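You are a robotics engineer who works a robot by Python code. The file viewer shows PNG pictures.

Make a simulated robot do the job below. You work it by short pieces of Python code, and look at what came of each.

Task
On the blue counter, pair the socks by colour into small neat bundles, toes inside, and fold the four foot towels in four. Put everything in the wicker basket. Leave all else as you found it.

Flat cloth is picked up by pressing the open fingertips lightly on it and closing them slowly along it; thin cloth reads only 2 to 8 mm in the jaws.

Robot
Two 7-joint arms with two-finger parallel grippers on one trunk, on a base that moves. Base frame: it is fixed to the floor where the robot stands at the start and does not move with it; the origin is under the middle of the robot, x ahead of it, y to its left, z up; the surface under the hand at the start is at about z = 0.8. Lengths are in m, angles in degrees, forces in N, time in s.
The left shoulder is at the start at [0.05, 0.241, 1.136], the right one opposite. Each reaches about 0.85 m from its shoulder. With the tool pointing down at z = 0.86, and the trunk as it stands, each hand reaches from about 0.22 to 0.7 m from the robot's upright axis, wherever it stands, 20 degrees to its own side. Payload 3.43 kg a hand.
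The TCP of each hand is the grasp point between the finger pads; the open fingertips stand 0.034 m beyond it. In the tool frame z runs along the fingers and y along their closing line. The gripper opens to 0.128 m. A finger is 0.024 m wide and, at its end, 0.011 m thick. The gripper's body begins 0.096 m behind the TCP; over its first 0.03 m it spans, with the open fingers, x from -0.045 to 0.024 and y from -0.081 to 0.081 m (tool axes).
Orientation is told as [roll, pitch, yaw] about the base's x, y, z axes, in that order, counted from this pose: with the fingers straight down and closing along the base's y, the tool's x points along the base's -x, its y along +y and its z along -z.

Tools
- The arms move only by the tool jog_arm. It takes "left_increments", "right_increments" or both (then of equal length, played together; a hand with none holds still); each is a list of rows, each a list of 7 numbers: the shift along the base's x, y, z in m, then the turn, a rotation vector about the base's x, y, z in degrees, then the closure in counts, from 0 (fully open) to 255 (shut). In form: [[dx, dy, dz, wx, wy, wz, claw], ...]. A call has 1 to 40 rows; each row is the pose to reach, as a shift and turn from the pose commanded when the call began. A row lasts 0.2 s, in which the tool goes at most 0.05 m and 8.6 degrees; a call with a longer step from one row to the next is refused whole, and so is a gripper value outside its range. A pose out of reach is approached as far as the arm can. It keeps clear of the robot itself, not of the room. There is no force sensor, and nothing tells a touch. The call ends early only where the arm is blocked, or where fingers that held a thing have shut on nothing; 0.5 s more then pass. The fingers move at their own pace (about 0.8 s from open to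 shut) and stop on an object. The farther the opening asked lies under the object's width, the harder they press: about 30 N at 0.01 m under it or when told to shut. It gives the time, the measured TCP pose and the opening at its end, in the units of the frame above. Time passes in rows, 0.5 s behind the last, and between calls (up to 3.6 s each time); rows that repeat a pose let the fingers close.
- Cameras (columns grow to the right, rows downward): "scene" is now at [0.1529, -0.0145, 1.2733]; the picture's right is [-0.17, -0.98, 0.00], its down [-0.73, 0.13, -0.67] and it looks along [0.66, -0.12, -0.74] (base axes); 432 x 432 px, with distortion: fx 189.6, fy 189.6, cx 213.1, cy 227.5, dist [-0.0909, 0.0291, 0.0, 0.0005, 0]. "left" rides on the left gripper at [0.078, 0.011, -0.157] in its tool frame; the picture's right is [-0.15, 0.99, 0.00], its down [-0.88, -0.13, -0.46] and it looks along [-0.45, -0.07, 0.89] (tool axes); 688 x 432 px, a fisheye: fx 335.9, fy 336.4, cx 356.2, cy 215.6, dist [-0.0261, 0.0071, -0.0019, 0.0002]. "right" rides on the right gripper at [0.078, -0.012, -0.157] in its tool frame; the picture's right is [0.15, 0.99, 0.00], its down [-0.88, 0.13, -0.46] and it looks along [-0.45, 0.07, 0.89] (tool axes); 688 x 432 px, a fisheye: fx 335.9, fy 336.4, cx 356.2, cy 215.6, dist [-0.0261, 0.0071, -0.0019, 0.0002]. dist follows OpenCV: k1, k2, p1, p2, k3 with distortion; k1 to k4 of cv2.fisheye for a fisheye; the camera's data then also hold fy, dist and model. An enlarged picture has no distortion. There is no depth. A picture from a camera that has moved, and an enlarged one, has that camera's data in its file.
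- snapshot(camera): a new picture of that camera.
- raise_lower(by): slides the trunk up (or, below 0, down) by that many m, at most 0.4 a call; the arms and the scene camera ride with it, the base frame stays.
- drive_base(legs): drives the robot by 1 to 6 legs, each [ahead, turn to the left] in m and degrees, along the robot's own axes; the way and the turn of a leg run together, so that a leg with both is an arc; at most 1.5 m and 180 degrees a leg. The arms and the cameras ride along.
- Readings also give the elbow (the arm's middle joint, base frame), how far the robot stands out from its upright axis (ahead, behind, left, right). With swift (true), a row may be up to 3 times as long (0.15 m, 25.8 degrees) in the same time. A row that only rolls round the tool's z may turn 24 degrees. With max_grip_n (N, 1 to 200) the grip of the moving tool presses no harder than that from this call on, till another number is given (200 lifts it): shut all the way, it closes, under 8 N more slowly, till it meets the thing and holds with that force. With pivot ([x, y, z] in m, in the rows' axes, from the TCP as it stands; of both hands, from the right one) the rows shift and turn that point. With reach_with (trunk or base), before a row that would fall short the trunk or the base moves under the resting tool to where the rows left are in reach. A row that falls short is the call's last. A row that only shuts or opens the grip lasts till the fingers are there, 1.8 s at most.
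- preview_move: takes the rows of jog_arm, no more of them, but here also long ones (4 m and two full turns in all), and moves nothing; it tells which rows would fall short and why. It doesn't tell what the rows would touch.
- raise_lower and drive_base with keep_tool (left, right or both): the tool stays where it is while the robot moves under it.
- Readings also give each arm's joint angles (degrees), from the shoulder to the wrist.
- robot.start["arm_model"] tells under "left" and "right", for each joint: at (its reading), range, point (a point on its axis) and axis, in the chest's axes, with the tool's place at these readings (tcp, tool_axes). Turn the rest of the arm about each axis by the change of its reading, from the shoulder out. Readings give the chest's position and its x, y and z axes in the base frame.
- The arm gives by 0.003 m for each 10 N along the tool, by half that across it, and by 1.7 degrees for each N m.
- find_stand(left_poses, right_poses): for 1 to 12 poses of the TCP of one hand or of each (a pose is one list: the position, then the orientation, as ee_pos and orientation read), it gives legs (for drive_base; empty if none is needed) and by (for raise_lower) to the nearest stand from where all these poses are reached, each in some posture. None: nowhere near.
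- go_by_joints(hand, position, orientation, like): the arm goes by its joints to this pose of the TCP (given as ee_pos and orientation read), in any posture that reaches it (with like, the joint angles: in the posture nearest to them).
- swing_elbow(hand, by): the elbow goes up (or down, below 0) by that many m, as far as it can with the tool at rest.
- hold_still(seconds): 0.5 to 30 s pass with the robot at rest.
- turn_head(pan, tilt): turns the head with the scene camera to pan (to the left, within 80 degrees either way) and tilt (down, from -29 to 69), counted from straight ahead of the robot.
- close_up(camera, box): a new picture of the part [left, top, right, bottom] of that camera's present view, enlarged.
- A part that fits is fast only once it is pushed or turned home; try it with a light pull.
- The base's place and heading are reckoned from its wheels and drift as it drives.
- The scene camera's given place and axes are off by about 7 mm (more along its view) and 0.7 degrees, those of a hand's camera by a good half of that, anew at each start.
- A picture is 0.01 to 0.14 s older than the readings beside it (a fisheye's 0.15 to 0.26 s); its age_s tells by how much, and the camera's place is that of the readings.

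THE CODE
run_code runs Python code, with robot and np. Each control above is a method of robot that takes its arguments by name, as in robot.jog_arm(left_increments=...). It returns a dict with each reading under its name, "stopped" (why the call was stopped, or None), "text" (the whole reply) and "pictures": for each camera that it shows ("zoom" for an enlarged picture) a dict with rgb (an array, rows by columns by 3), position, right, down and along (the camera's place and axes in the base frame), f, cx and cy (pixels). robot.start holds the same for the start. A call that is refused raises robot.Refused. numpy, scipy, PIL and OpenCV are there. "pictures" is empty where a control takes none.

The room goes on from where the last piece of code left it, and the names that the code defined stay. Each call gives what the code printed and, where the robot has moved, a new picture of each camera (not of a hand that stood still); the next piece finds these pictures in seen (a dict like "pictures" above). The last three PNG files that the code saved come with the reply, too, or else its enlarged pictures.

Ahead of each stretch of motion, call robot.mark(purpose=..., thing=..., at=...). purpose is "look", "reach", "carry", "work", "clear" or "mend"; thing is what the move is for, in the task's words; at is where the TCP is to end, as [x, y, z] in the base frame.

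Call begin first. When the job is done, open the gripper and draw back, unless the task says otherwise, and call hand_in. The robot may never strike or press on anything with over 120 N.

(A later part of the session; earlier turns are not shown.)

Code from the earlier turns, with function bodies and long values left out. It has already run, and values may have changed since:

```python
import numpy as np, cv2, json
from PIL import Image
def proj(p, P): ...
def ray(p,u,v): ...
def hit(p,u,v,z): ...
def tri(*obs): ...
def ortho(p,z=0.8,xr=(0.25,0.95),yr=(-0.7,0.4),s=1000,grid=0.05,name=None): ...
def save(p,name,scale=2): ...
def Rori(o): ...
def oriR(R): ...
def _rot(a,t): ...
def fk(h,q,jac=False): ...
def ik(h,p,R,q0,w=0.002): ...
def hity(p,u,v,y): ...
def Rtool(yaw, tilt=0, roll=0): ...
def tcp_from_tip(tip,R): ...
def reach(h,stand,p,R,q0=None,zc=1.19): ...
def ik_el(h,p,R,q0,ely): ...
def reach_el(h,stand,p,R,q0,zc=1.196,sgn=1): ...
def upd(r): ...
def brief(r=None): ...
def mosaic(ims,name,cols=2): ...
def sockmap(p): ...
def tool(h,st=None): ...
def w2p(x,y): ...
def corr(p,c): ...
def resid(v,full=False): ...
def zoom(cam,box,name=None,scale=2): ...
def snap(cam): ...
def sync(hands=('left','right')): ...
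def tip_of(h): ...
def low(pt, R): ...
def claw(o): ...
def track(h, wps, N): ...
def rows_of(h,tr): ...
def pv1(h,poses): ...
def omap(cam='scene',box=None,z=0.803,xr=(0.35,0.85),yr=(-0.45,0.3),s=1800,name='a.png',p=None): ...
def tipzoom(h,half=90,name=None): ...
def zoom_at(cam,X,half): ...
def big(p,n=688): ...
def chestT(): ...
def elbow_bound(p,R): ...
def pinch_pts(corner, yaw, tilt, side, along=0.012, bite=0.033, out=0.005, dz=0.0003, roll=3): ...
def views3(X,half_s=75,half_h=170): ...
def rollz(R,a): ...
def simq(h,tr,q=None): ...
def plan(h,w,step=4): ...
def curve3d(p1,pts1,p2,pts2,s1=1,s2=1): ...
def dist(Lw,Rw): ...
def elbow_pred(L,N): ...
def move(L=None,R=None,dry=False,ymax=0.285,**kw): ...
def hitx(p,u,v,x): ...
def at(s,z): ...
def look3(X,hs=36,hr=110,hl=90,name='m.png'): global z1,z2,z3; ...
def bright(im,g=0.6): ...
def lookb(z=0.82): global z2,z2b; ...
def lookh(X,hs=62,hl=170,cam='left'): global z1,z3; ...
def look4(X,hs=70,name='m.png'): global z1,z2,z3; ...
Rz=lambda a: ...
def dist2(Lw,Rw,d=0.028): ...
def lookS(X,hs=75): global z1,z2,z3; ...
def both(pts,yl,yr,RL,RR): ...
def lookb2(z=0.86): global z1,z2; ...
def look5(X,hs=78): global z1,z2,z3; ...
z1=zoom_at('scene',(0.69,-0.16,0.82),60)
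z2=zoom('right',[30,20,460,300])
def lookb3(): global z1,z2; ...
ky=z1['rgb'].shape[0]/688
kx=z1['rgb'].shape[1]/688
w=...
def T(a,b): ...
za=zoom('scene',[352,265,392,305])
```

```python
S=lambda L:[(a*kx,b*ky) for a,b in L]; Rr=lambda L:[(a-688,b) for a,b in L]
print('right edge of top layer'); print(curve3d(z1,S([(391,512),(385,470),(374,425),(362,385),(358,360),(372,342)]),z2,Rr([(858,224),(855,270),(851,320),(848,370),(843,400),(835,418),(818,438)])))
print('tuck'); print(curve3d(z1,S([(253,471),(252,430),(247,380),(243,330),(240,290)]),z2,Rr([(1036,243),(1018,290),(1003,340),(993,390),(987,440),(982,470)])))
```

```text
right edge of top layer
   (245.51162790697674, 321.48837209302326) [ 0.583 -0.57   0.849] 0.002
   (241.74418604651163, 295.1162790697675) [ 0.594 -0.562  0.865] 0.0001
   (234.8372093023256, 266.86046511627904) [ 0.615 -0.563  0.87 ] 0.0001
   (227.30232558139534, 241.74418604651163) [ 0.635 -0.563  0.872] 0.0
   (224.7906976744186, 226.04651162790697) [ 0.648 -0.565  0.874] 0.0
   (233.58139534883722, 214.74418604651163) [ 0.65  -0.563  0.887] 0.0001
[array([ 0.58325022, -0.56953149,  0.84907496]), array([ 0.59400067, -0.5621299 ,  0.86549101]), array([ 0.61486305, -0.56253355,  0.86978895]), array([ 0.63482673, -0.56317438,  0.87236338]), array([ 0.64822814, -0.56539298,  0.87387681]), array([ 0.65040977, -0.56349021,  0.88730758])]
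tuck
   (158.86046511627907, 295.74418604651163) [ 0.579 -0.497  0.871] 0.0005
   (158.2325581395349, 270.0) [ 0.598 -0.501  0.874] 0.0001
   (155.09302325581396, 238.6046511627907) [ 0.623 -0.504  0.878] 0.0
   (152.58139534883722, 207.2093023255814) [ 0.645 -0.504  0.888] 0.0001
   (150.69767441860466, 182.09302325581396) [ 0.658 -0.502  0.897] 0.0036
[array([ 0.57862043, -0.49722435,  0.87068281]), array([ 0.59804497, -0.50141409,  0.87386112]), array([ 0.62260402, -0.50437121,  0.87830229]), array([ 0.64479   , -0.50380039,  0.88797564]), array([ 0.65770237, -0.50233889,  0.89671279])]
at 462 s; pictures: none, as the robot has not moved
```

```python
def rf(x,y,z,Rm,op): # centre tip from the right finger's inner face
    return np.array([x,y,z])+op/2*Rm[:,1]
Ra=Rtool(-2,0,12); Rb=Rtool(-2,0,30)
print(Rb[:,1])
w=[(3,rf(0.634,-0.523,0.889,Ra,0.06),Ra,0.06),(6,rf(0.614,-0.521,0.874,Rb,0.068),Rb,0.068),(8,rf(0.612,-0.521,0.860,Rb,0.068),Rb,0.068),(13,rf(0.610,-0.551,0.857,Rb,0.068),Rb,0.068)]
plan('right',w,3)
robot.mark(purpose='work',thing='purple foot towel',at=(w[-1][1]-0.034*Rb[:,2]).round(3).tolist())
r=move(R=w)
lookb3()
```

```text
[0.03022385 0.86549784 0.5       ]
  right 3 [63, 85, -68, 104, 97, -80, 31] [ 0.364 -0.682  1.182]
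  right 6 [58, 93, -72, 98, 120, -68, 9] [ 0.327 -0.693  1.2  ]
  right 9 [57, 93, -74, 98, 121, -66, 7] [ 0.328 -0.693  1.198]
  right 12 [56, 94, -74, 94, 123, -67, 3] [ 0.323 -0.694  1.201]
  right 13 [56, 94, -75, 94, 123, -68, 2] [ 0.323 -0.694  1.201]
  step 0.009 7.0 every row is in reach
right tip [ 0.6111 -0.5209  0.8743] err mm [-0.   0.6  0.3] 0.4 deg open 0.0688 elbow [0.323, -0.694, 1.202] q [54, 94, -73, 94, 123, -67, 2]
t 464.4 chest [0.16, -0.1642, 1.1954]
at 465 s; pictures: scene, right, m.png
```

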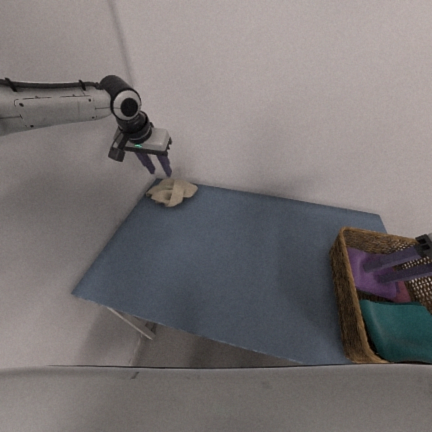

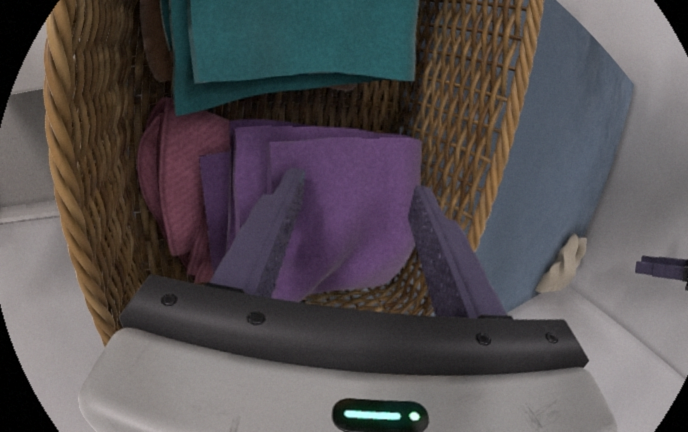

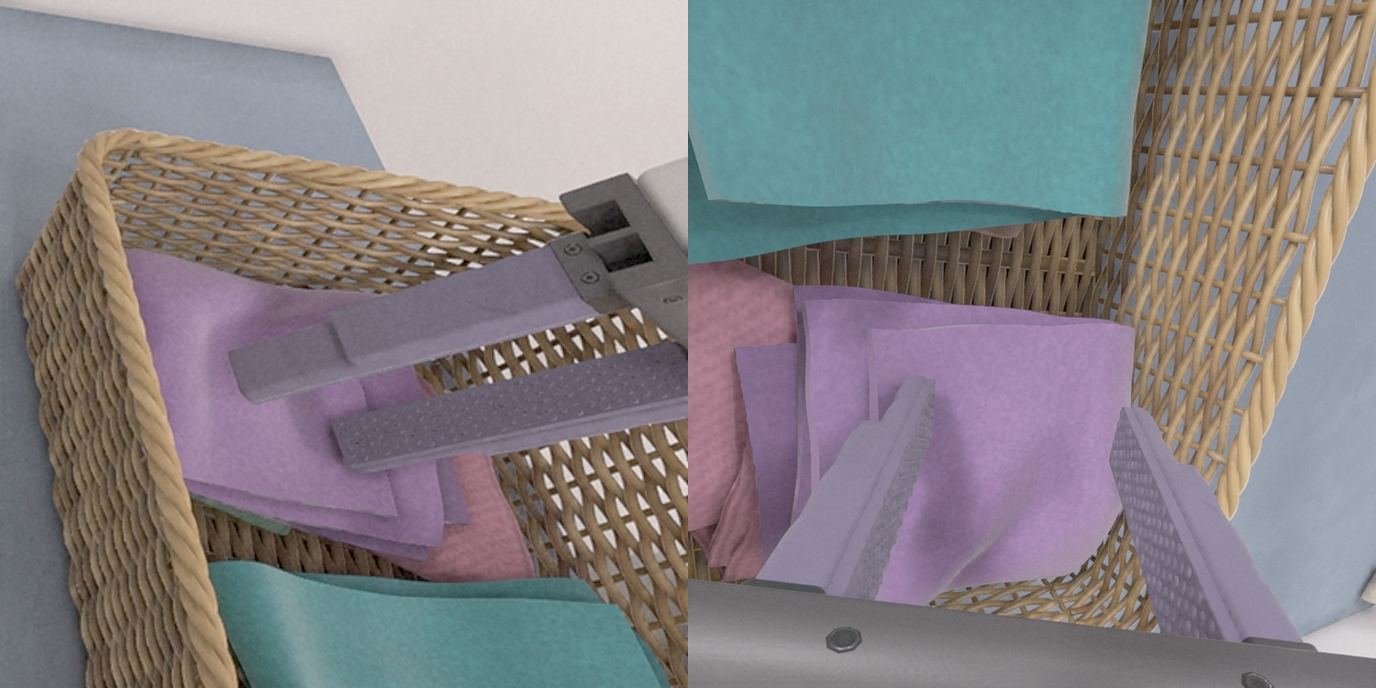

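```python
print('top corner',T((398,514),(872,329)))
print('2nd corner',T((443,544),(805,300)))
print('3rd corner',T((426,560),(793,285)))
print('bottom corner',T((468,524),(736,348)))
za=zoom('scene',[366,265,406,305]); zb=zoom('right',[190,100,350,260]); mosaic([bright(big(za)),bright(zb['rgb'])],'m.png')
for z_ in (0.855,0.865): print(hit(z2,1133-688,328,z_))
```

```text
top corner ([0.58, -0.571, 0.852], 0.0003)
2nd corner ([0.572, -0.591, 0.846], 0.0004)
3rd corner ([0.57, -0.592, 0.833], 0.001)
bottom corner ([0.588, -0.611, 0.842], 0.0007)
[ 0.58247821 -0.45939711  0.855     ]
[ 0.57916391 -0.46891308  0.865     ]
at 465 s; pictures: m.png
```

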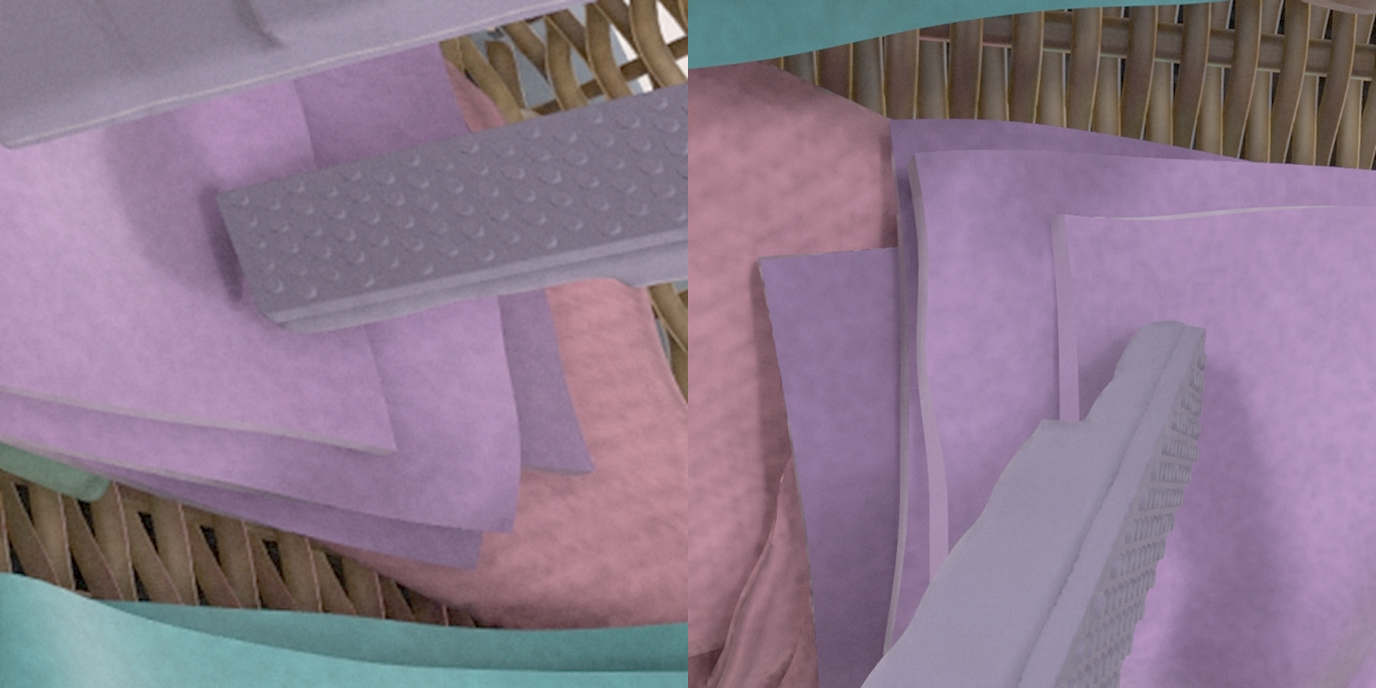

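```python
w=[(2,rf(0.610,-0.549,0.849,Rb,0.068),Rb,0.068),(6,rf(0.607,-0.570,0.847,Rb,0.068),Rb,0.068)]
r=move(R=w)
lookb3()
```

```text
right tip [ 0.608  -0.5396  0.8644] err mm [-0.1  0.9  0.4] 0.4 deg open 0.0684 elbow [0.321, -0.694, 1.203] q [53, 94, -74, 91, 125, -67, -3]
t 466.1 chest [0.1599, -0.1641, 1.1954]
at 466 s; pictures: scene, right, m.png
```

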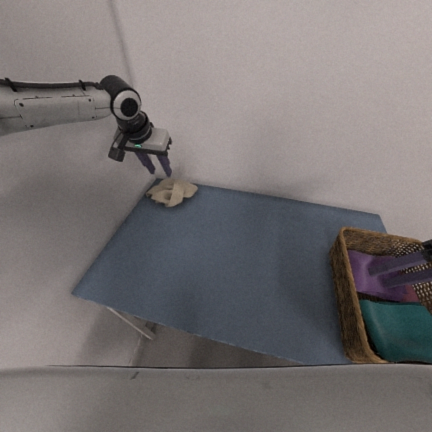

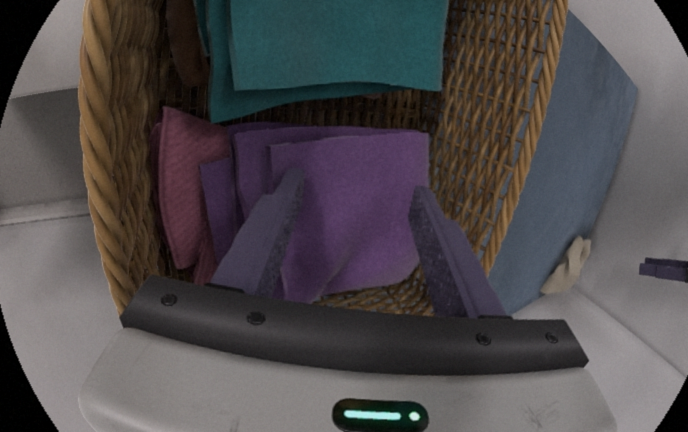

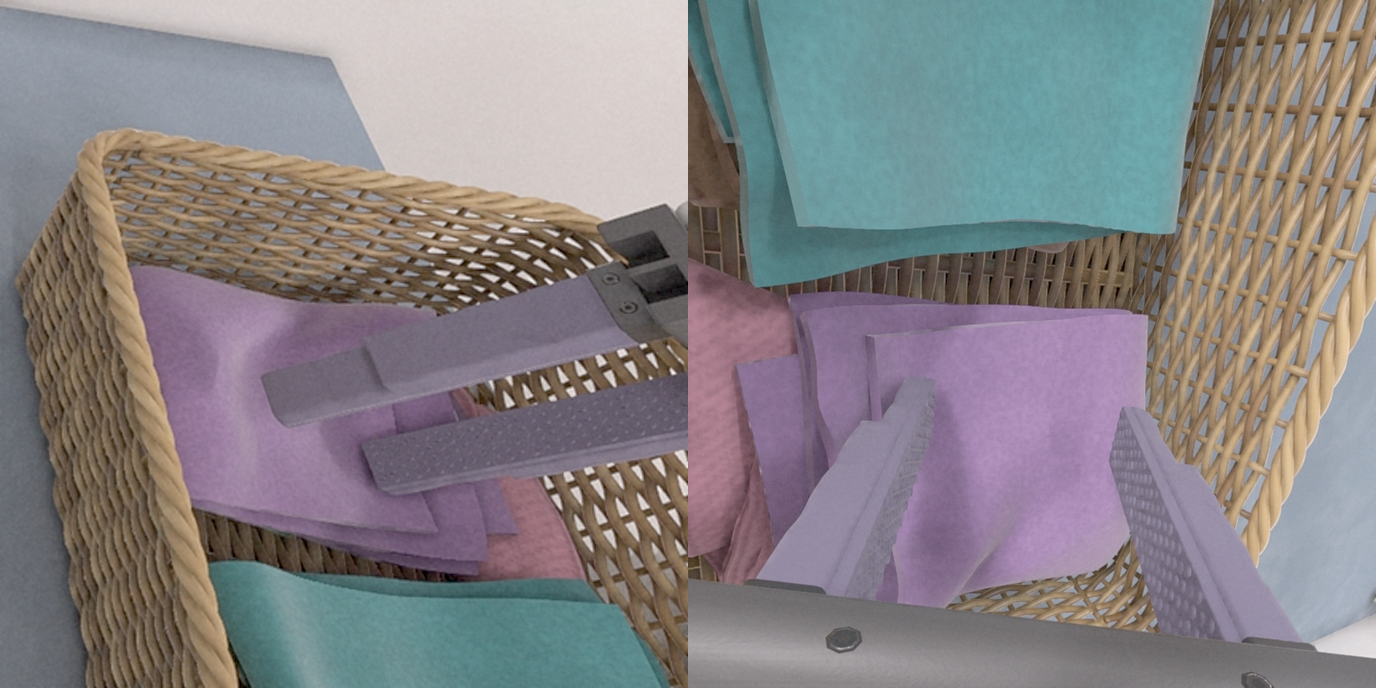

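```python
w=[(2,np.array([0.608,-0.541,0.885]),Rb,None),(7,np.array([0.612,-0.535,0.975]),Rtool(-2,0,8),0.06)]
robot.mark(purpose='clear',thing='purple foot towel',at=[0.612,-0.54,1.01])
r=move(R=w)
lookb3()
```

```text
right tip [ 0.6126 -0.5341  0.9756] err mm [0.6 0.9 0.6] 0.1 deg open 0.0587 elbow [0.338, -0.69, 1.2] q [62, 91, -54, 106, 100, -94, 30]
t 468.3 chest [0.16, -0.1642, 1.1954]
at 468 s; pictures: scene, right, m.png
```

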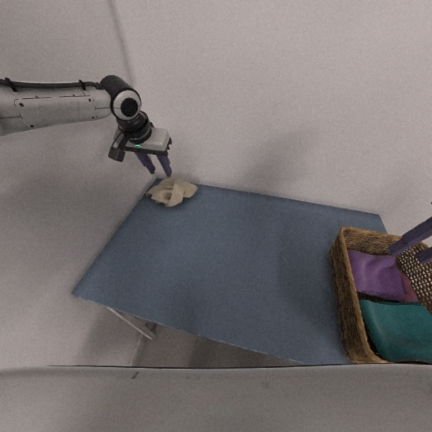

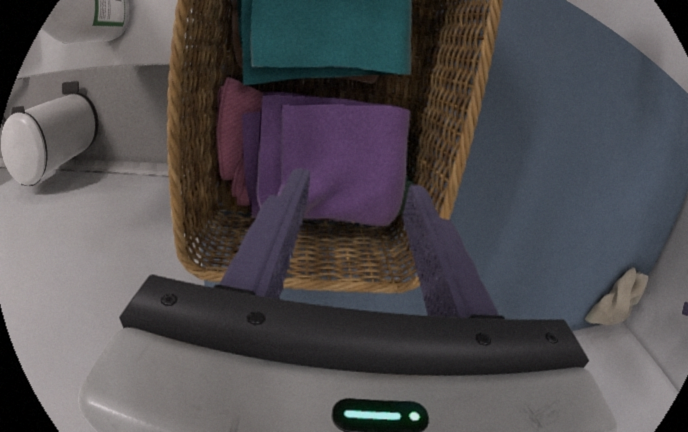

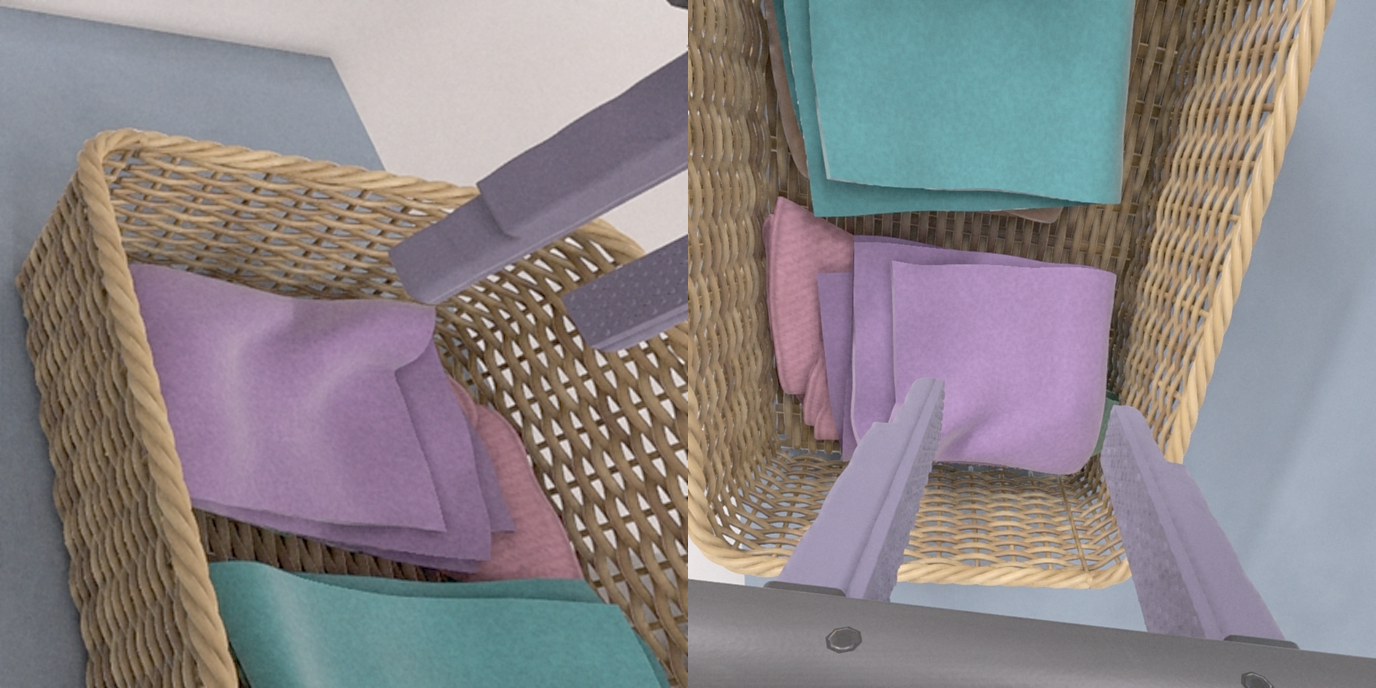

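```python
Xb=np.array([0.905,0.19,0.82])
z1=zoom_at('scene',Xb,36); z3=zoom_at('left',Xb,120)
im=np.hstack([cv2.resize(bright(big(z1),0.9),(900,900),interpolation=cv2.INTER_CUBIC),cv2.resize(bright(z3['rgb'],0.9),(900,900),interpolation=cv2.INTER_CUBIC)])
Image.fromarray(im).save('m.png'); print(z1['rgb'].shape,z3['rgb'].shape,z3['position'])
```

```text
(432, 432, 3) (688, 688, 3) [0.63370934 0.14503689 1.13872338]
at 468 s; pictures: m.png
```

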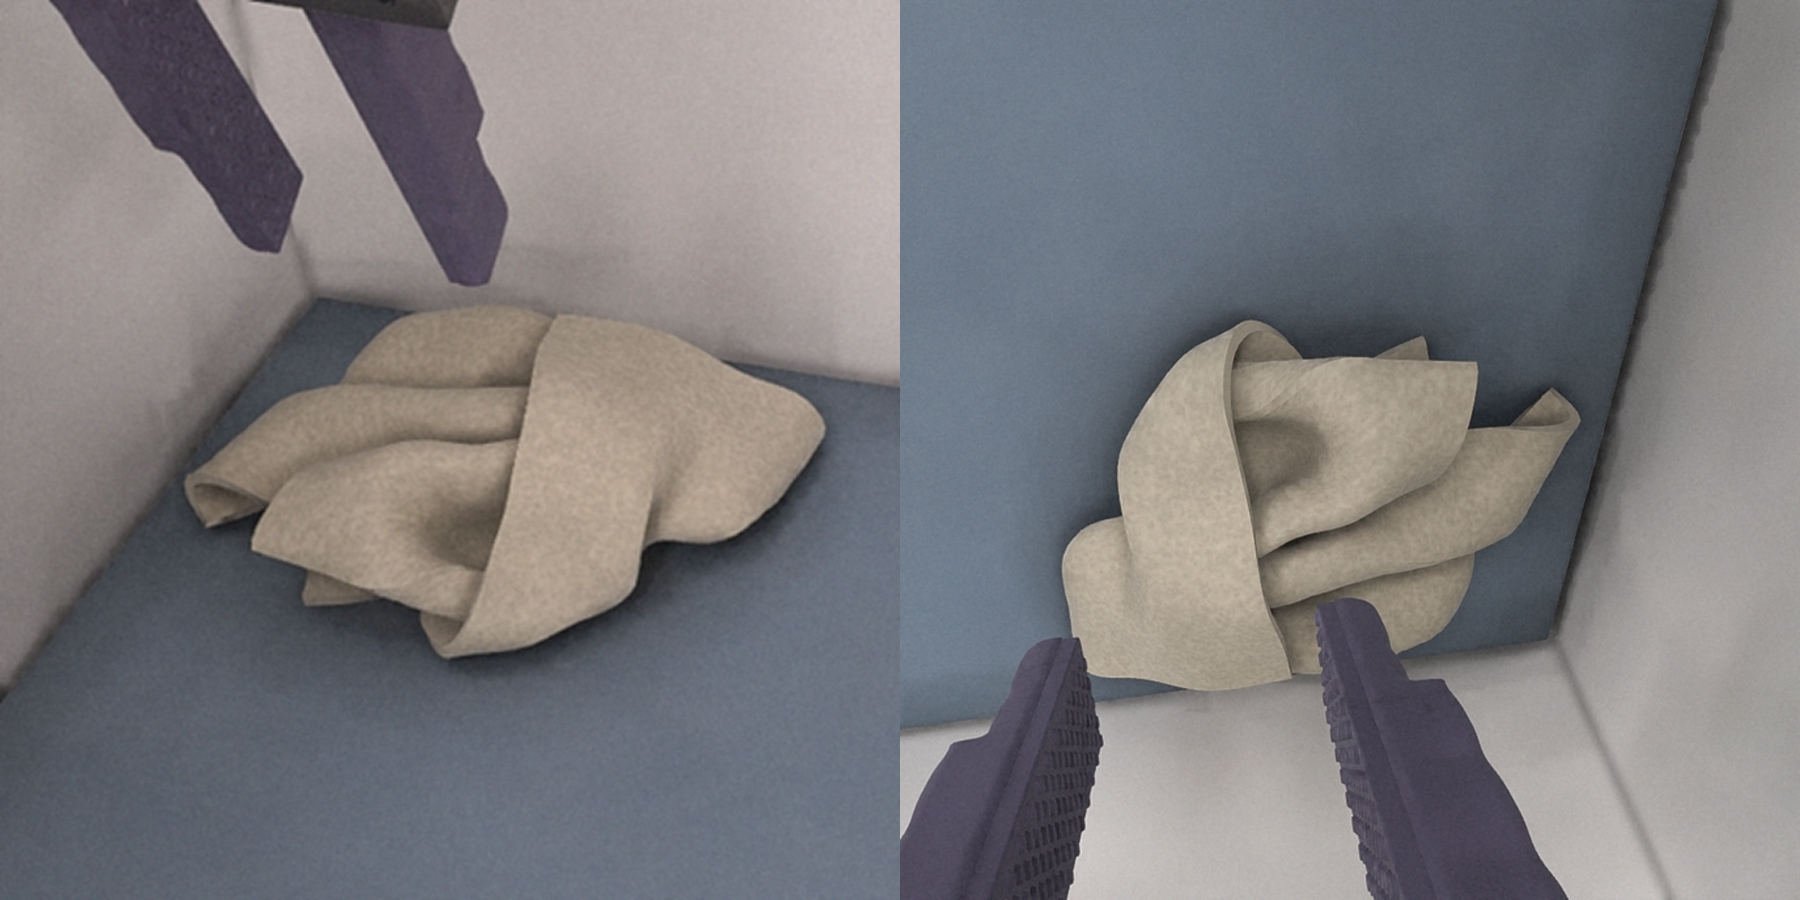

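```python
def multi(cam,box,n=3):
    ps=[zoom(cam,box) for _ in range(n)]; p=dict(ps[0]); p['rgb']=np.mean([q['rgb'].astype(np.float32) for q in ps],0); return p
q=snap('scene'); u,v=proj(q,Xb); ps_=multi('scene',[int(u-33),int(v-33),int(u+33),int(v+33)],4)
q=snap('left'); u,v=proj(q,Xb); pl_=multi('left',[int(u-85),int(v-85),int(u+85),int(v+85)],4)
def sweep(pa,pb,xr,yr,zs,s=2000,win=9):
    best=None; sc=[]
    for z in zs:
        ims=[]
        for p in(pa,pb):
            g=ortho(p,z,xr,yr,s,0).mean(2).astype(np.float32); g=np.log(g+5); g=cv2.GaussianBlur(g,(0,0),1.2)-cv2.GaussianBlur(g,(0,0),5); ims.append(g)
        a,b=ims; f=lambda x:cv2.GaussianBlur(x,(0,0),win)
        sc.append(f(a*b)/np.sqrt(f(a*a)*f(b*b)+1e-12))
    sc=np.array(sc); return zs[sc.argmax(0)],sc.max(0)
xr=(0.80,1.02); yr=(0.06,0.32); zs=np.arange(0.795,0.875,0.001)
Hm,Cm=sweep(ps_,pl_,xr,yr,zs)
col=cv2.applyColorMap(np.clip((Hm-0.80)/0.07*255,0,255).astype(np.uint8),cv2.COLORMAP_JET)[...,::-1].copy(); col[Cm<0.35]//=4
o=ortho(pl_,0.835,xr,yr,2000,0).astype(np.uint8)
out=np.hstack([cv2.resize(col,None,fx=1.7,fy=1.7),cv2.resize(bright(o,0.9),None,fx=1.7,fy=1.7)]); Image.fromarray(out).save('m.png')
print('      '+' '.join('%5.2f'%y for y in np.arange(0.26,0.079,-0.01)))
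for x in np.arange(1.0,0.82,-0.01):
    print('%.2f  '%x+' '.join(('%5.0f'%((Hm[int((xr[1]-x)*2000),int((yr[1]-y)*2000)]-0.8)*1000) if Cm[int((xr[1]-x)*2000),int((yr[1]-y)*2000)]>0.4 else '    .') for y in np.arange(0.26,0.079,-0.01)))
```

```text
code229:10: RuntimeWarning: invalid value encountered in log
  g=ortho(p,z,xr,yr,s,0).mean(2).astype(np.float32); g=np.log(g+5); g=cv2.GaussianBlur(g,(0,0),1.2)-cv2.GaussianBlur(g,(0,0),5); ims.append(g)
       0.26  0.25  0.24  0.23  0.22  0.21  0.20  0.19  0.18  0.17  0.16  0.15  0.14  0.13  0.12  0.11  0.10  0.09  0.08
1.00     74     .     .     .     .     .     .     .     .     .     .     .     .     .     .     .     .     .     .
0.99      .     .     .     .     .     .     .     .     .     .     .     .     .     .     .     .     .     .     .
0.98      .     .    27    27    28     .     .     .     .     .     .     .     .     .     .     .     .     .     .
0.97     22    25    27    28     .     .    68    22    22     .     .     .     .     .     .     .     .     .     .
0.96     19    20     .     .     .     .    68    68     .     .     .     .     .     .     .     .     .     .     .
0.95     17    18     .     .     .     .     .    68     .    50     .     .     .     .    54    52     .     .     .
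0.94      .     .    25    28    29     .     .     .     .    52    52     .     .     .    56    57     .     .     .
0.93     22     .    28    30    31    32    35    37    38    54    54     .     .     .    62    62     .     .     .
0.92     22    25    30    33    33    34    36    37    39    54    54     .     .     .     .    67     .     .     .
0.91     20    22    27    34    36    37    35    36    38     .    54    49     .     .     .     2     .     .     .
0.90     16     .     .     .     .    37    37    36    37    38    49    47    42    42    22     .     .     .     .
0.89      .     .     .    32    36    38    38    36    37    39    40    38    33    33     .     .     .     .     .
0.88      .     .    30    33    35    38    39    38    39    35    35    34    30    31    25     .     .     .     .
0.87      .     .    24     .    38    39    39     8    10    31    31    31    27    25    18     .     .     .     .
0.86      .    22    23     .    33    33    31    18    15    31    31    30    26     4     .     .     .     .     .
0.85      .    18    18    18    25    31    11    22    20     .    29    29     5     5     .     .     .     .     .
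0.84      .     .    18    -5    -5    18    11    -5    -3     .    28     4     5     5     .     .     .     .     .
0.83      .     .     .     .     .    -5    11    -5     0     2     3     3     4     .     .     .     .     .     .
0.82      .     .     .     .     .    -5    -5     2     0     2     2     3     4     .     .     .     .     .     .
at 468 s; pictures: m.png
```

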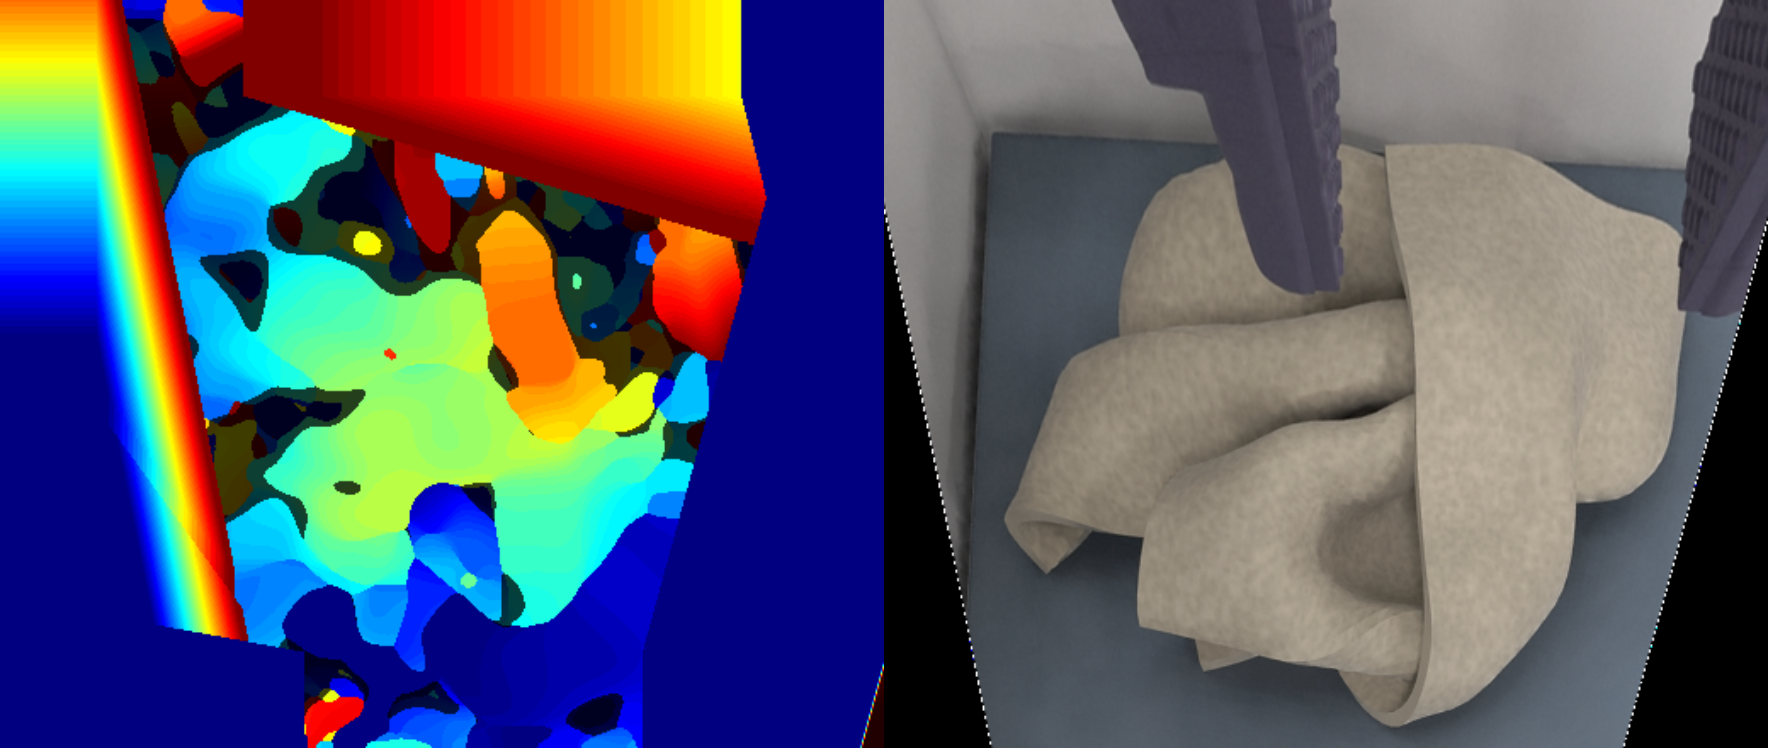

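```python
s1=432/900; s3=688/900
T2=lambda a,b:(lambda r:(r[0].round(3).tolist(),round(r[1][0],4)))(tri((z1,a[0]*s1,a[1]*s1),(z3,(b[0]-900)*s3,b[1]*s3)))
print('A',T2((557,315),(1291,679))); print('B',T2((304,604),(1423,337))); print('C',T2((252,547),(1477,362))); print('D',T2((208,526),(1553,389)))
_=curve3d(z1,[(557,315),(540,345),(530,380),(522,425),(510,490),(490,565),(470,615)],z3,[(1291-900,679),(1283-900,650),(1268-900,610),(1257-900,560),(1247-900,500),(1233-900,440),(1226-900,385),(1230-900,345)],s1,s3)
print('far edge'); _=curve3d(z1,[(600,318),(650,328),(700,348),(750,375),(800,398)],z3,[(1291-900,679),(1250-900,686),(1210-900,690),(1170-900,686),(1130-900,679),(1090-900,675)],s1,s3)
print(r['text'][:1500] if isinstance(r,dict) else r)
```

```text
A ([0.962, 0.172, 0.847], 0.0015)
B ([0.852, 0.238, 0.79], 0.0002)
C ([0.85, 0.251, 0.815], 0.0007)
D ([0.888, 0.293, 0.787], 0.0009)
   (557, 315) [0.959 0.171 0.848] 0.0001
   (540, 345) [0.934 0.168 0.853] 0.0001
   (530, 380) [0.913 0.165 0.853] 0.0001
   (522, 425) [0.898 0.163 0.846] 0.0
   (510, 490) [0.878 0.163 0.833] 0.0001
   (490, 565) [0.848 0.161 0.825] 0.0001
   (470, 615) [0.831 0.163 0.817] 0.0
far edge
   (600, 318) [0.983 0.165 0.831] 0.0
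   (650, 328) [0.991 0.149 0.823] 0.0
   (700, 348) [0.93  0.107 0.863] 0.0
   (750, 375) [1.147 0.165 0.686] 0.0
   (800, 398) [1.25  0.175 0.595] 0.0
time_s: 468.3
left_ee_pos: [0.7701, 0.1393, 1.0303]
left_orientation: [3.4, -25.9, -1.5]
left_opening: 0.0454
left_joint angles: [108.3, 27.3, -112.1, 73.8, 92.2, -61.7, 34.9]
left_elbow: [0.4, 0.261, 1.277]
right_ee_pos: [0.6124, -0.5388, 1.0093]
right_orientation: [8.0, -0.1, -1.9]
right_opening: 0.0587
right_joint angles: [62.0, 90.8, -53.6, 105.9, 99.7, -93.9, 29.9]
right_elbow: [0.338, -0.69, 1.2]
right joints allow a turn about the tool's z of: [140.0, -200.0]
trunk travel left (down, up): [-0.367, 0.034]
robot x, y, heading: [0.1611, -0.1662, 11.8]
stands out: [0.69, 0.28, 0.44, 0.61]
chest position: [0.16, -0.1642, 1.1954]
chest axes: [[0.9787, 0.2055, 0.0], [-0.2055, 0.9787, 0.0], [0.0, 0.0, 1.0]]
head pan, tilt: [-0.1, 48.1]
at 468 s; pictures: none, as the robot has not moved
```

```python
z3a=z3; z1a=z1
def Rlow(yaw,tilt,rho):
    R=Rtool(yaw,tilt,0); a=rollz(R,rho); b=rollz(R,-rho)
    return a if a[2,1]<0 else b
Rg=Rlow(-4,56,22); print(Rg.round(3))
wl=[(9,np.array([0.878,0.157,1.0]),Rg,0.046)]
wr=[(4,np.array([0.635,-0.45,1.02]),Rtool(3,12,5),None),(10,np.array([0.665,-0.25,1.04]),Rtool(14,40),0.045)]
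plan('left',wl,3); plan('right',wr,2); move(wl,wr,dry=True)
plan('left',wl+[(15,np.array([0.955,0.157,0.925]),Rg,0.046)],3)
```

```text
[[-0.543 -0.144  0.827]
 [-0.338  0.94  -0.058]
 [-0.769 -0.311 -0.559]]
  left 3 [107, 32, -113, 79, 84, -50, 46] [0.387 0.282 1.266]
  left 6 [102, 32, -112, 75, 76, -38, 55] [0.391 0.283 1.246]
  left 9 [97, 34, -110, 76, 57, -29, 75] [0.388 0.291 1.222]
  step 0.014 4.1 every row is in reach
  right 2 [64, 90, -51, 113, 97, -93, 35] [ 0.341 -0.689  1.2  ]
  right 4 [68, 82, -49, 119, 92, -96, 45] [ 0.378 -0.676  1.186]
  right 6 [70, 72, -49, 128, 82, -96, 56] [ 0.422 -0.653  1.171]
  right 8 [73, 57, -54, 132, 68, -100, 67] [ 0.484 -0.6    1.154]
  right 10 [73, 51, -59, 137, 55, -99, 71] [ 0.503 -0.575  1.145]
  step 0.045 5.0 every row is in reach
left elbow y bound 0.297, predicted+margin 0.297 at row 9, hand ext 0.260
left rows 10 max step 0.014 m 4.1 deg
right rows 10 max step 0.045 m 5.0 deg
preview: every row is in reach
  left 3 [107, 33, -113, 81, 84, -50, 47] [0.382 0.286 1.268]
  left 6 [103, 35, -113, 80, 73, -39, 58] [0.381 0.293 1.249]
  left 9 [97, 34, -110, 76, 57, -29, 75] [0.388 0.291 1.221]
  left 12 [91, 24, -112, 57, 68, -22, 63] [0.422 0.247 1.195]
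  left 15 [84, 14, -107, 37, 87, -19, 39] [0.443 0.202 1.155]
  step 0.025 4.1 every row is in reach
at 468 s; pictures: scene
```

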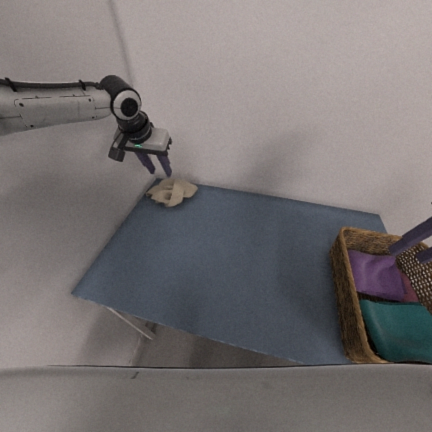

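```python
wl=[(5,np.array([0.868,0.143,1.0]),Rlow(0,40,8),0.046),(10,np.array([0.918,0.156,1.0]),Rg,0.046)]
plan('left',wl,2); move(wl,wr,dry=True)
```

```text
left 2 [107, 28, -112, 74, 88, -55, 40] [0.399 0.265 1.27 ]
  left 4 [103, 25, -111, 66, 87, -49, 41] [0.412 0.252 1.256]
  left 6 [101, 24, -111, 63, 84, -42, 45] [0.417 0.249 1.242]
  left 8 [98, 24, -110, 60, 80, -33, 50] [0.419 0.25  1.228]
  left 10 [96, 26, -111, 62, 70, -26, 63] [0.415 0.258 1.217]
  step 0.020 4.0 every row is in reach
left elbow y bound 0.277, predicted+margin 0.277 at row 1, hand ext 0.259
left rows 10 max step 0.020 m 4.0 deg
right rows 10 max step 0.045 m 5.0 deg
preview: every row is in reach
at 468 s; pictures: scene
```

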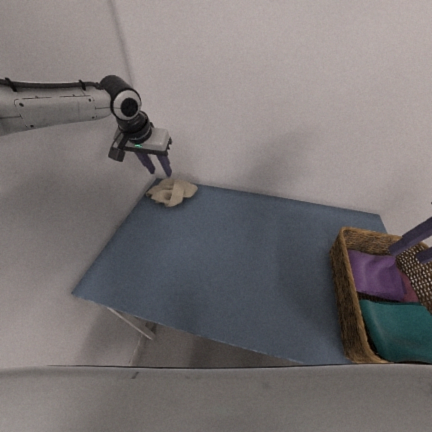

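```python
robot.mark(purpose='reach',thing='beige foot towel',at=[0.925,0.15,0.875])
r=move(wl,wr)
z3b=zoom_at('left',np.array([0.93,0.17,0.84]),110)
c_before=np.array(r['chest position'])
r=upd(robot.raise_lower(by=-0.08)); print(r['text'][:900])
sync(); print(tip_of('left'),tip_of('right'))
Xa=np.array([0.94,0.17,0.85]); z3=zoom_at('left',Xa,100); z1=zoom_at('scene',Xa,36)
mosaic([bright(z3b['rgb'],0.9),bright(z3['rgb'],0.9),bright(big(z1),0.9)],'m.png')
```

```text
left tip [0.9175 0.1571 0.9991] err mm [-0.5  1.  -0.8] 0.1 deg open 0.0454 elbow [0.414, 0.259, 1.215] q [95, 26, -110, 62, 69, -26, 63]
right tip [ 0.6649 -0.2481  1.0409] err mm [-0.1  1.8  0.9] 0.2 deg open 0.0457 elbow [0.504, -0.575, 1.152] q [75, 52, -61, 136, 56, -98, 72]
t 470.8 chest [0.1601, -0.1642, 1.1955]
time_s: 472.4
left_ee_pos: [0.8896, 0.1595, 0.9398]
left_orientation: [-28.9, -50.3, 31.8]
left_opening: 0.0454
left_joint angles: [95.6, 26.3, -110.8, 61.5, 69.6, -25.6, 62.7]
left_elbow: [0.414, 0.259, 1.137]
right_ee_pos: [0.6437, -0.2546, 0.9875]
right_orientation: [0.0, -40.0, 14.0]
right_opening: 0.0457
right_joint angles: [75.6, 52.0, -62.0, 136.6, 56.1, -98.0, 71.9]
right_elbow: [0.503, -0.577, 1.075]
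trunk travel left (down, up): [-0.287, 0.114]
robot x, y, heading: [0.1611, -0.1662, 11.8]
stands out: [0.82, 0.28, 0.43, 0.54]
chest position: [0.1598, -0.1642, 1.1166]
chest axes: [[0.9787, 0.2055, 0.0002], [-0.2055, 0.9787, 0.0], [-0.0002, -0.0001, 1.0]]
head pan, tilt: [-0.1, 48.1]
[0.91772279 0.15760313 0.92078657] [ 0.6649056  -0.24931285  0.96145449]
at 472 s; pictures: scene, right, left, m.png
```

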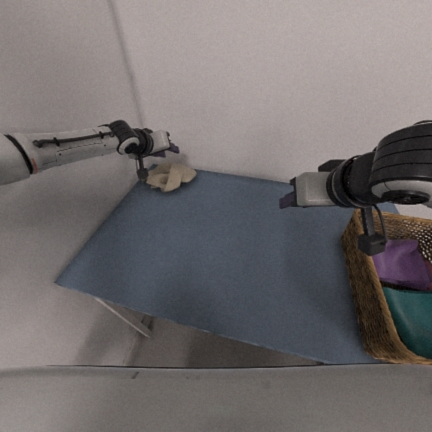

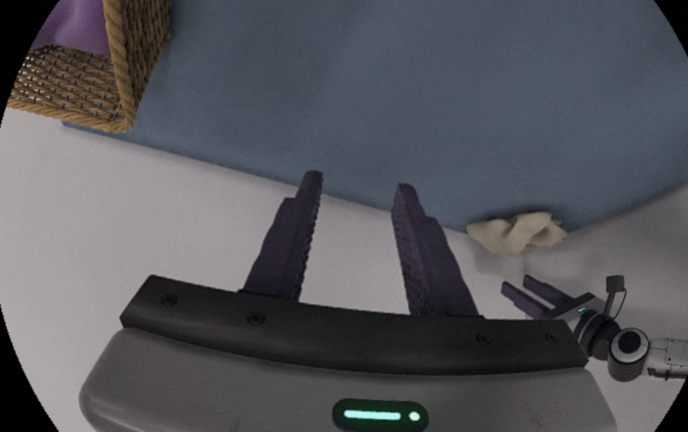

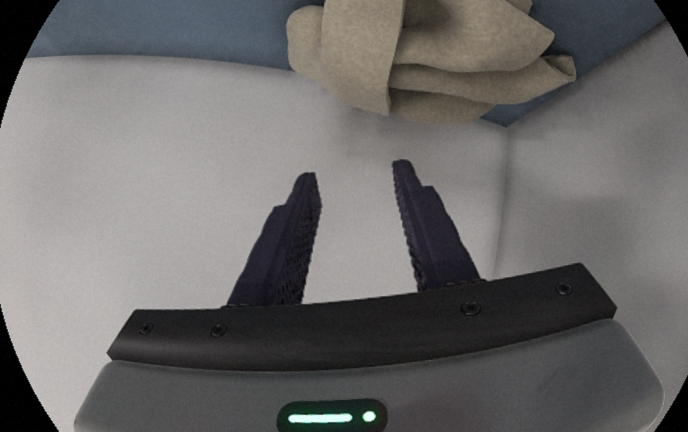

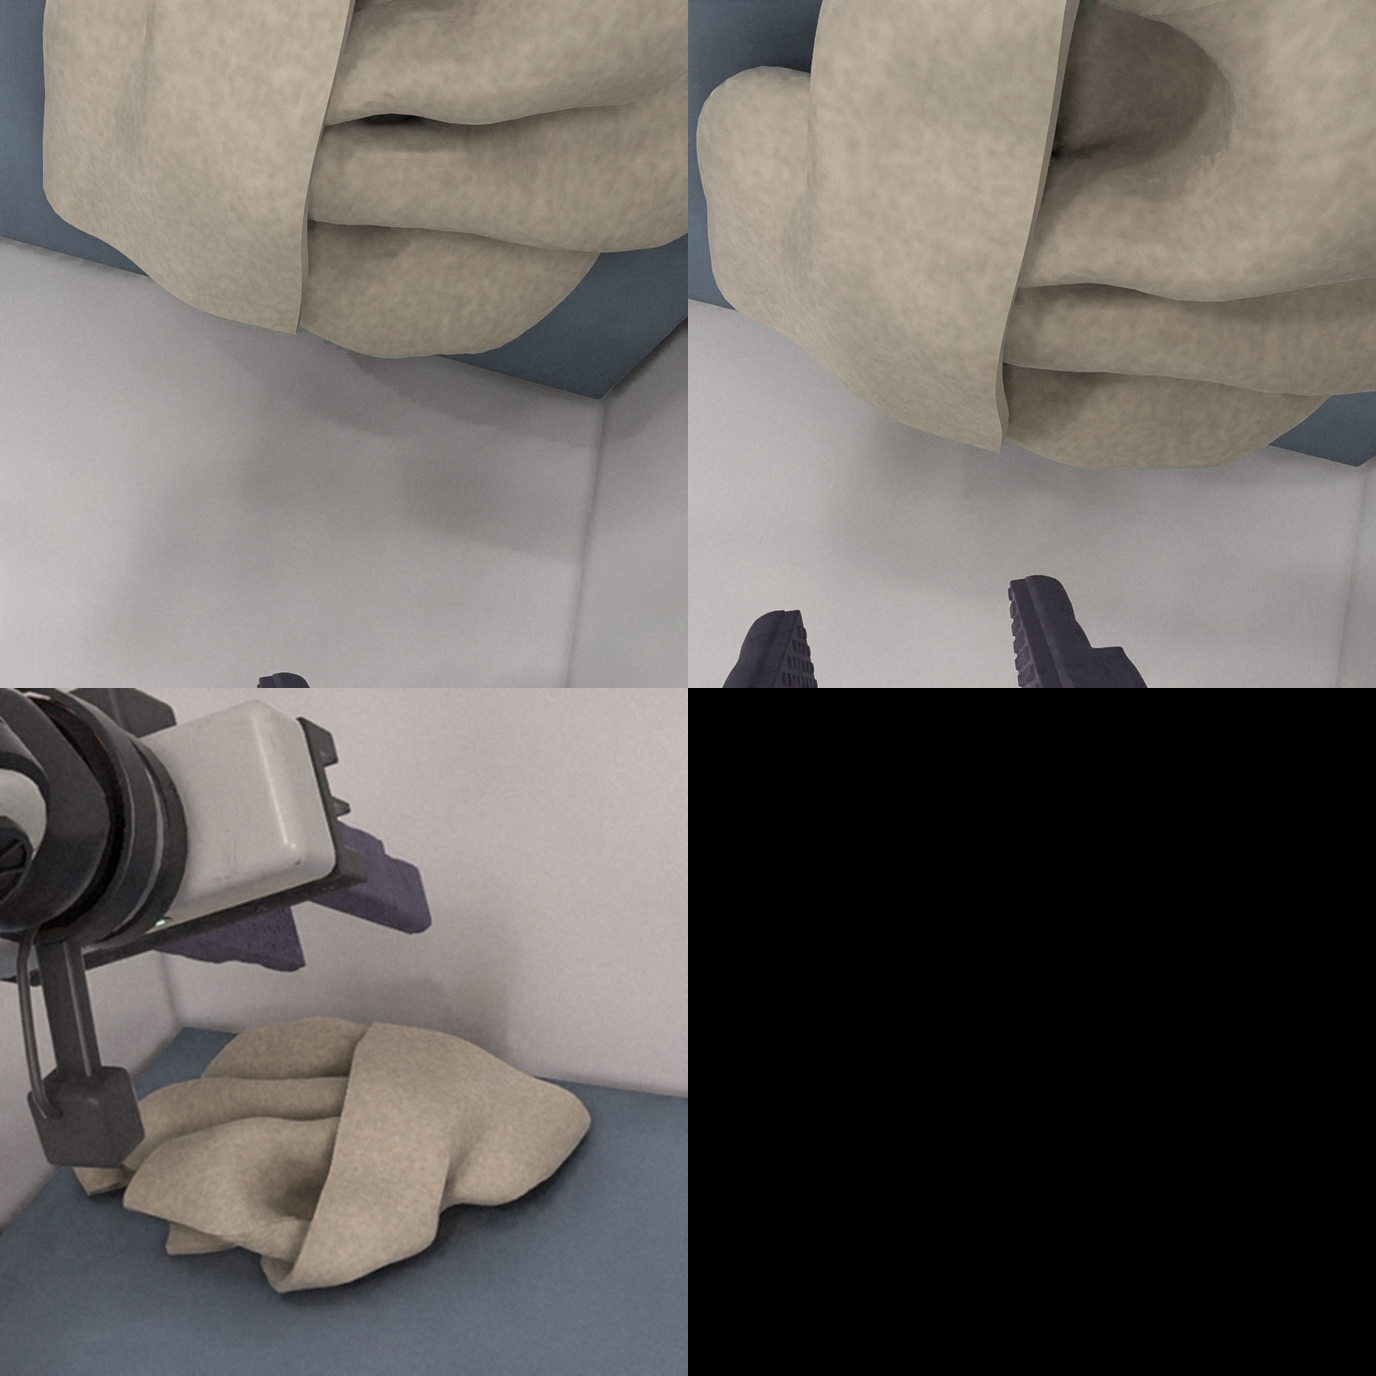

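```python
print('A',tri((z3b,297,333),(z3,1001-688,453)), tri((z3b,297,333),(z3,1001-688,453),(z3a,(1291-900)*s3,679*s3)), tri((z3,1001-688,453),(z1,371,1023-688)))
print('counter corner',tri((z3b,600,399),(z3,1358-688,466)))
xr=(0.86,1.0); yr=(0.09,0.23); zs=np.arange(0.80,0.885,0.001)
def fl(p): q=dict(p); q['rgb']=np.maximum(p['rgb'].astype(np.float32),8); return q
import warnings; warnings.filterwarnings('ignore')
Hm,Cm=sweep(fl(z3b),fl(z3),xr,yr,zs,s=3000,win=8)
print('      '+' '.join('%5.2f'%y for y in np.arange(0.22,0.099,-0.01)))
for x in np.arange(0.99,0.865,-0.01):
    print('%.2f  '%x+' '.join(('%5.0f'%((Hm[int((xr[1]-x)*3000),int((yr[1]-y)*3000)]-0.8)*1000) if Cm[int((xr[1]-x)*3000),int((yr[1]-y)*3000)]>0.5 else '    .') for y in np.arange(0.22,0.099,-0.01)))
```

```text
A (array([0.95475438, 0.17193764, 0.85549937]), [2.899289434573671e-06, 2.899289434510116e-06]) (array([0.95459976, 0.17154382, 0.85558945]), [0.0003801490943178005, 0.00038363670312395774, 0.0007622641396775028]) (array([0.95176528, 0.12157467, 0.81084752]), [0.06618514171022351, 0.0661851417102235])
counter corner (array([1.02346026, 0.30688686, 0.79920513]), [0.00011337721019698256, 0.00011337721019693012])
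       0.22  0.21  0.20  0.19  0.18  0.17  0.16  0.15  0.14  0.13  0.12  0.11  0.10
0.99      .     .     .     .     .     .     .     .     .     .     .     .     .
0.98      .     .     .     .     .    29     .     .     .     .     .     .     .
0.97      .     .     .     .     .    43     .     .     .     .     .     .     .
0.96      .     .     .    51    50    49    53    51     .     .     .     .     .
0.95     46    50    51    51    50    55    13    52     .     .     .     .     .
0.94     45    41    48    47    44    57    25    54    52     .     .     .     .
0.93      .     .     .     .     .    31    31     .    52     .     .     .     .
0.92     44    45    47    48     .     .     .     .     .     .     .     .     .
0.91      .     .     .     .     .     .     .     .     .     .     .     .     .
0.90      .     .     .     .     .     .     .     .     .     .     .     .     .
0.89      .     .     .     .     .     .     .     .     .     .     .     .     .
0.88      .     .     .     .     .     .     .     .     .     .     .     .     .
0.87      .     .     .     .     .     .     .     .     .     .     .     .     .
at 472 s; pictures: none, as the robot has not moved
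```

```python
Rg=Rlow(-4,56,15); op=0.044; print(Rg[:,1])
Pc=np.array([0.949,0.1590,0.8515])
wl=[(4,Pc+np.array([-0.003,0.001,0.026]),Rg,op),(7,Pc,Rg,op)]
plan('left',wl,2)
r=move(L=wl)
z3=zoom('left',[270,90,450,250]); z1=zoom_at('scene',Xa,30); z2=zoom_at('right',Xa,50)
mosaic([bright(z3['rgb'],0.8),bright(big(z1),0.9),bright(z2['rgb'],0.9)],'m.png')
```

```text
[-0.07699764  0.97366872 -0.21457071]
  left 2 [93, 23, -111, 55, 74, -23, 54] [0.424 0.244 1.125]
  left 4 [89, 19, -110, 45, 81, -21, 41] [0.435 0.224 1.103]
  left 6 [86, 17, -109, 42, 83, -19, 39] [0.439 0.215 1.088]
  left 7 [85, 17, -109, 41, 83, -18, 38] [0.439 0.213 1.085]
  step 0.017 1.7 every row is in reach
left tip [0.9491 0.1584 0.8506] err mm [ 0.1 -0.8 -0.9] 0.2 deg open 0.0425 elbow [0.439, 0.213, 1.083] q [85, 17, -108, 41, 81, -19, 40]
t 474.5 chest [0.16, -0.1642, 1.1166]
at 475 s; pictures: scene, left, m.png
```

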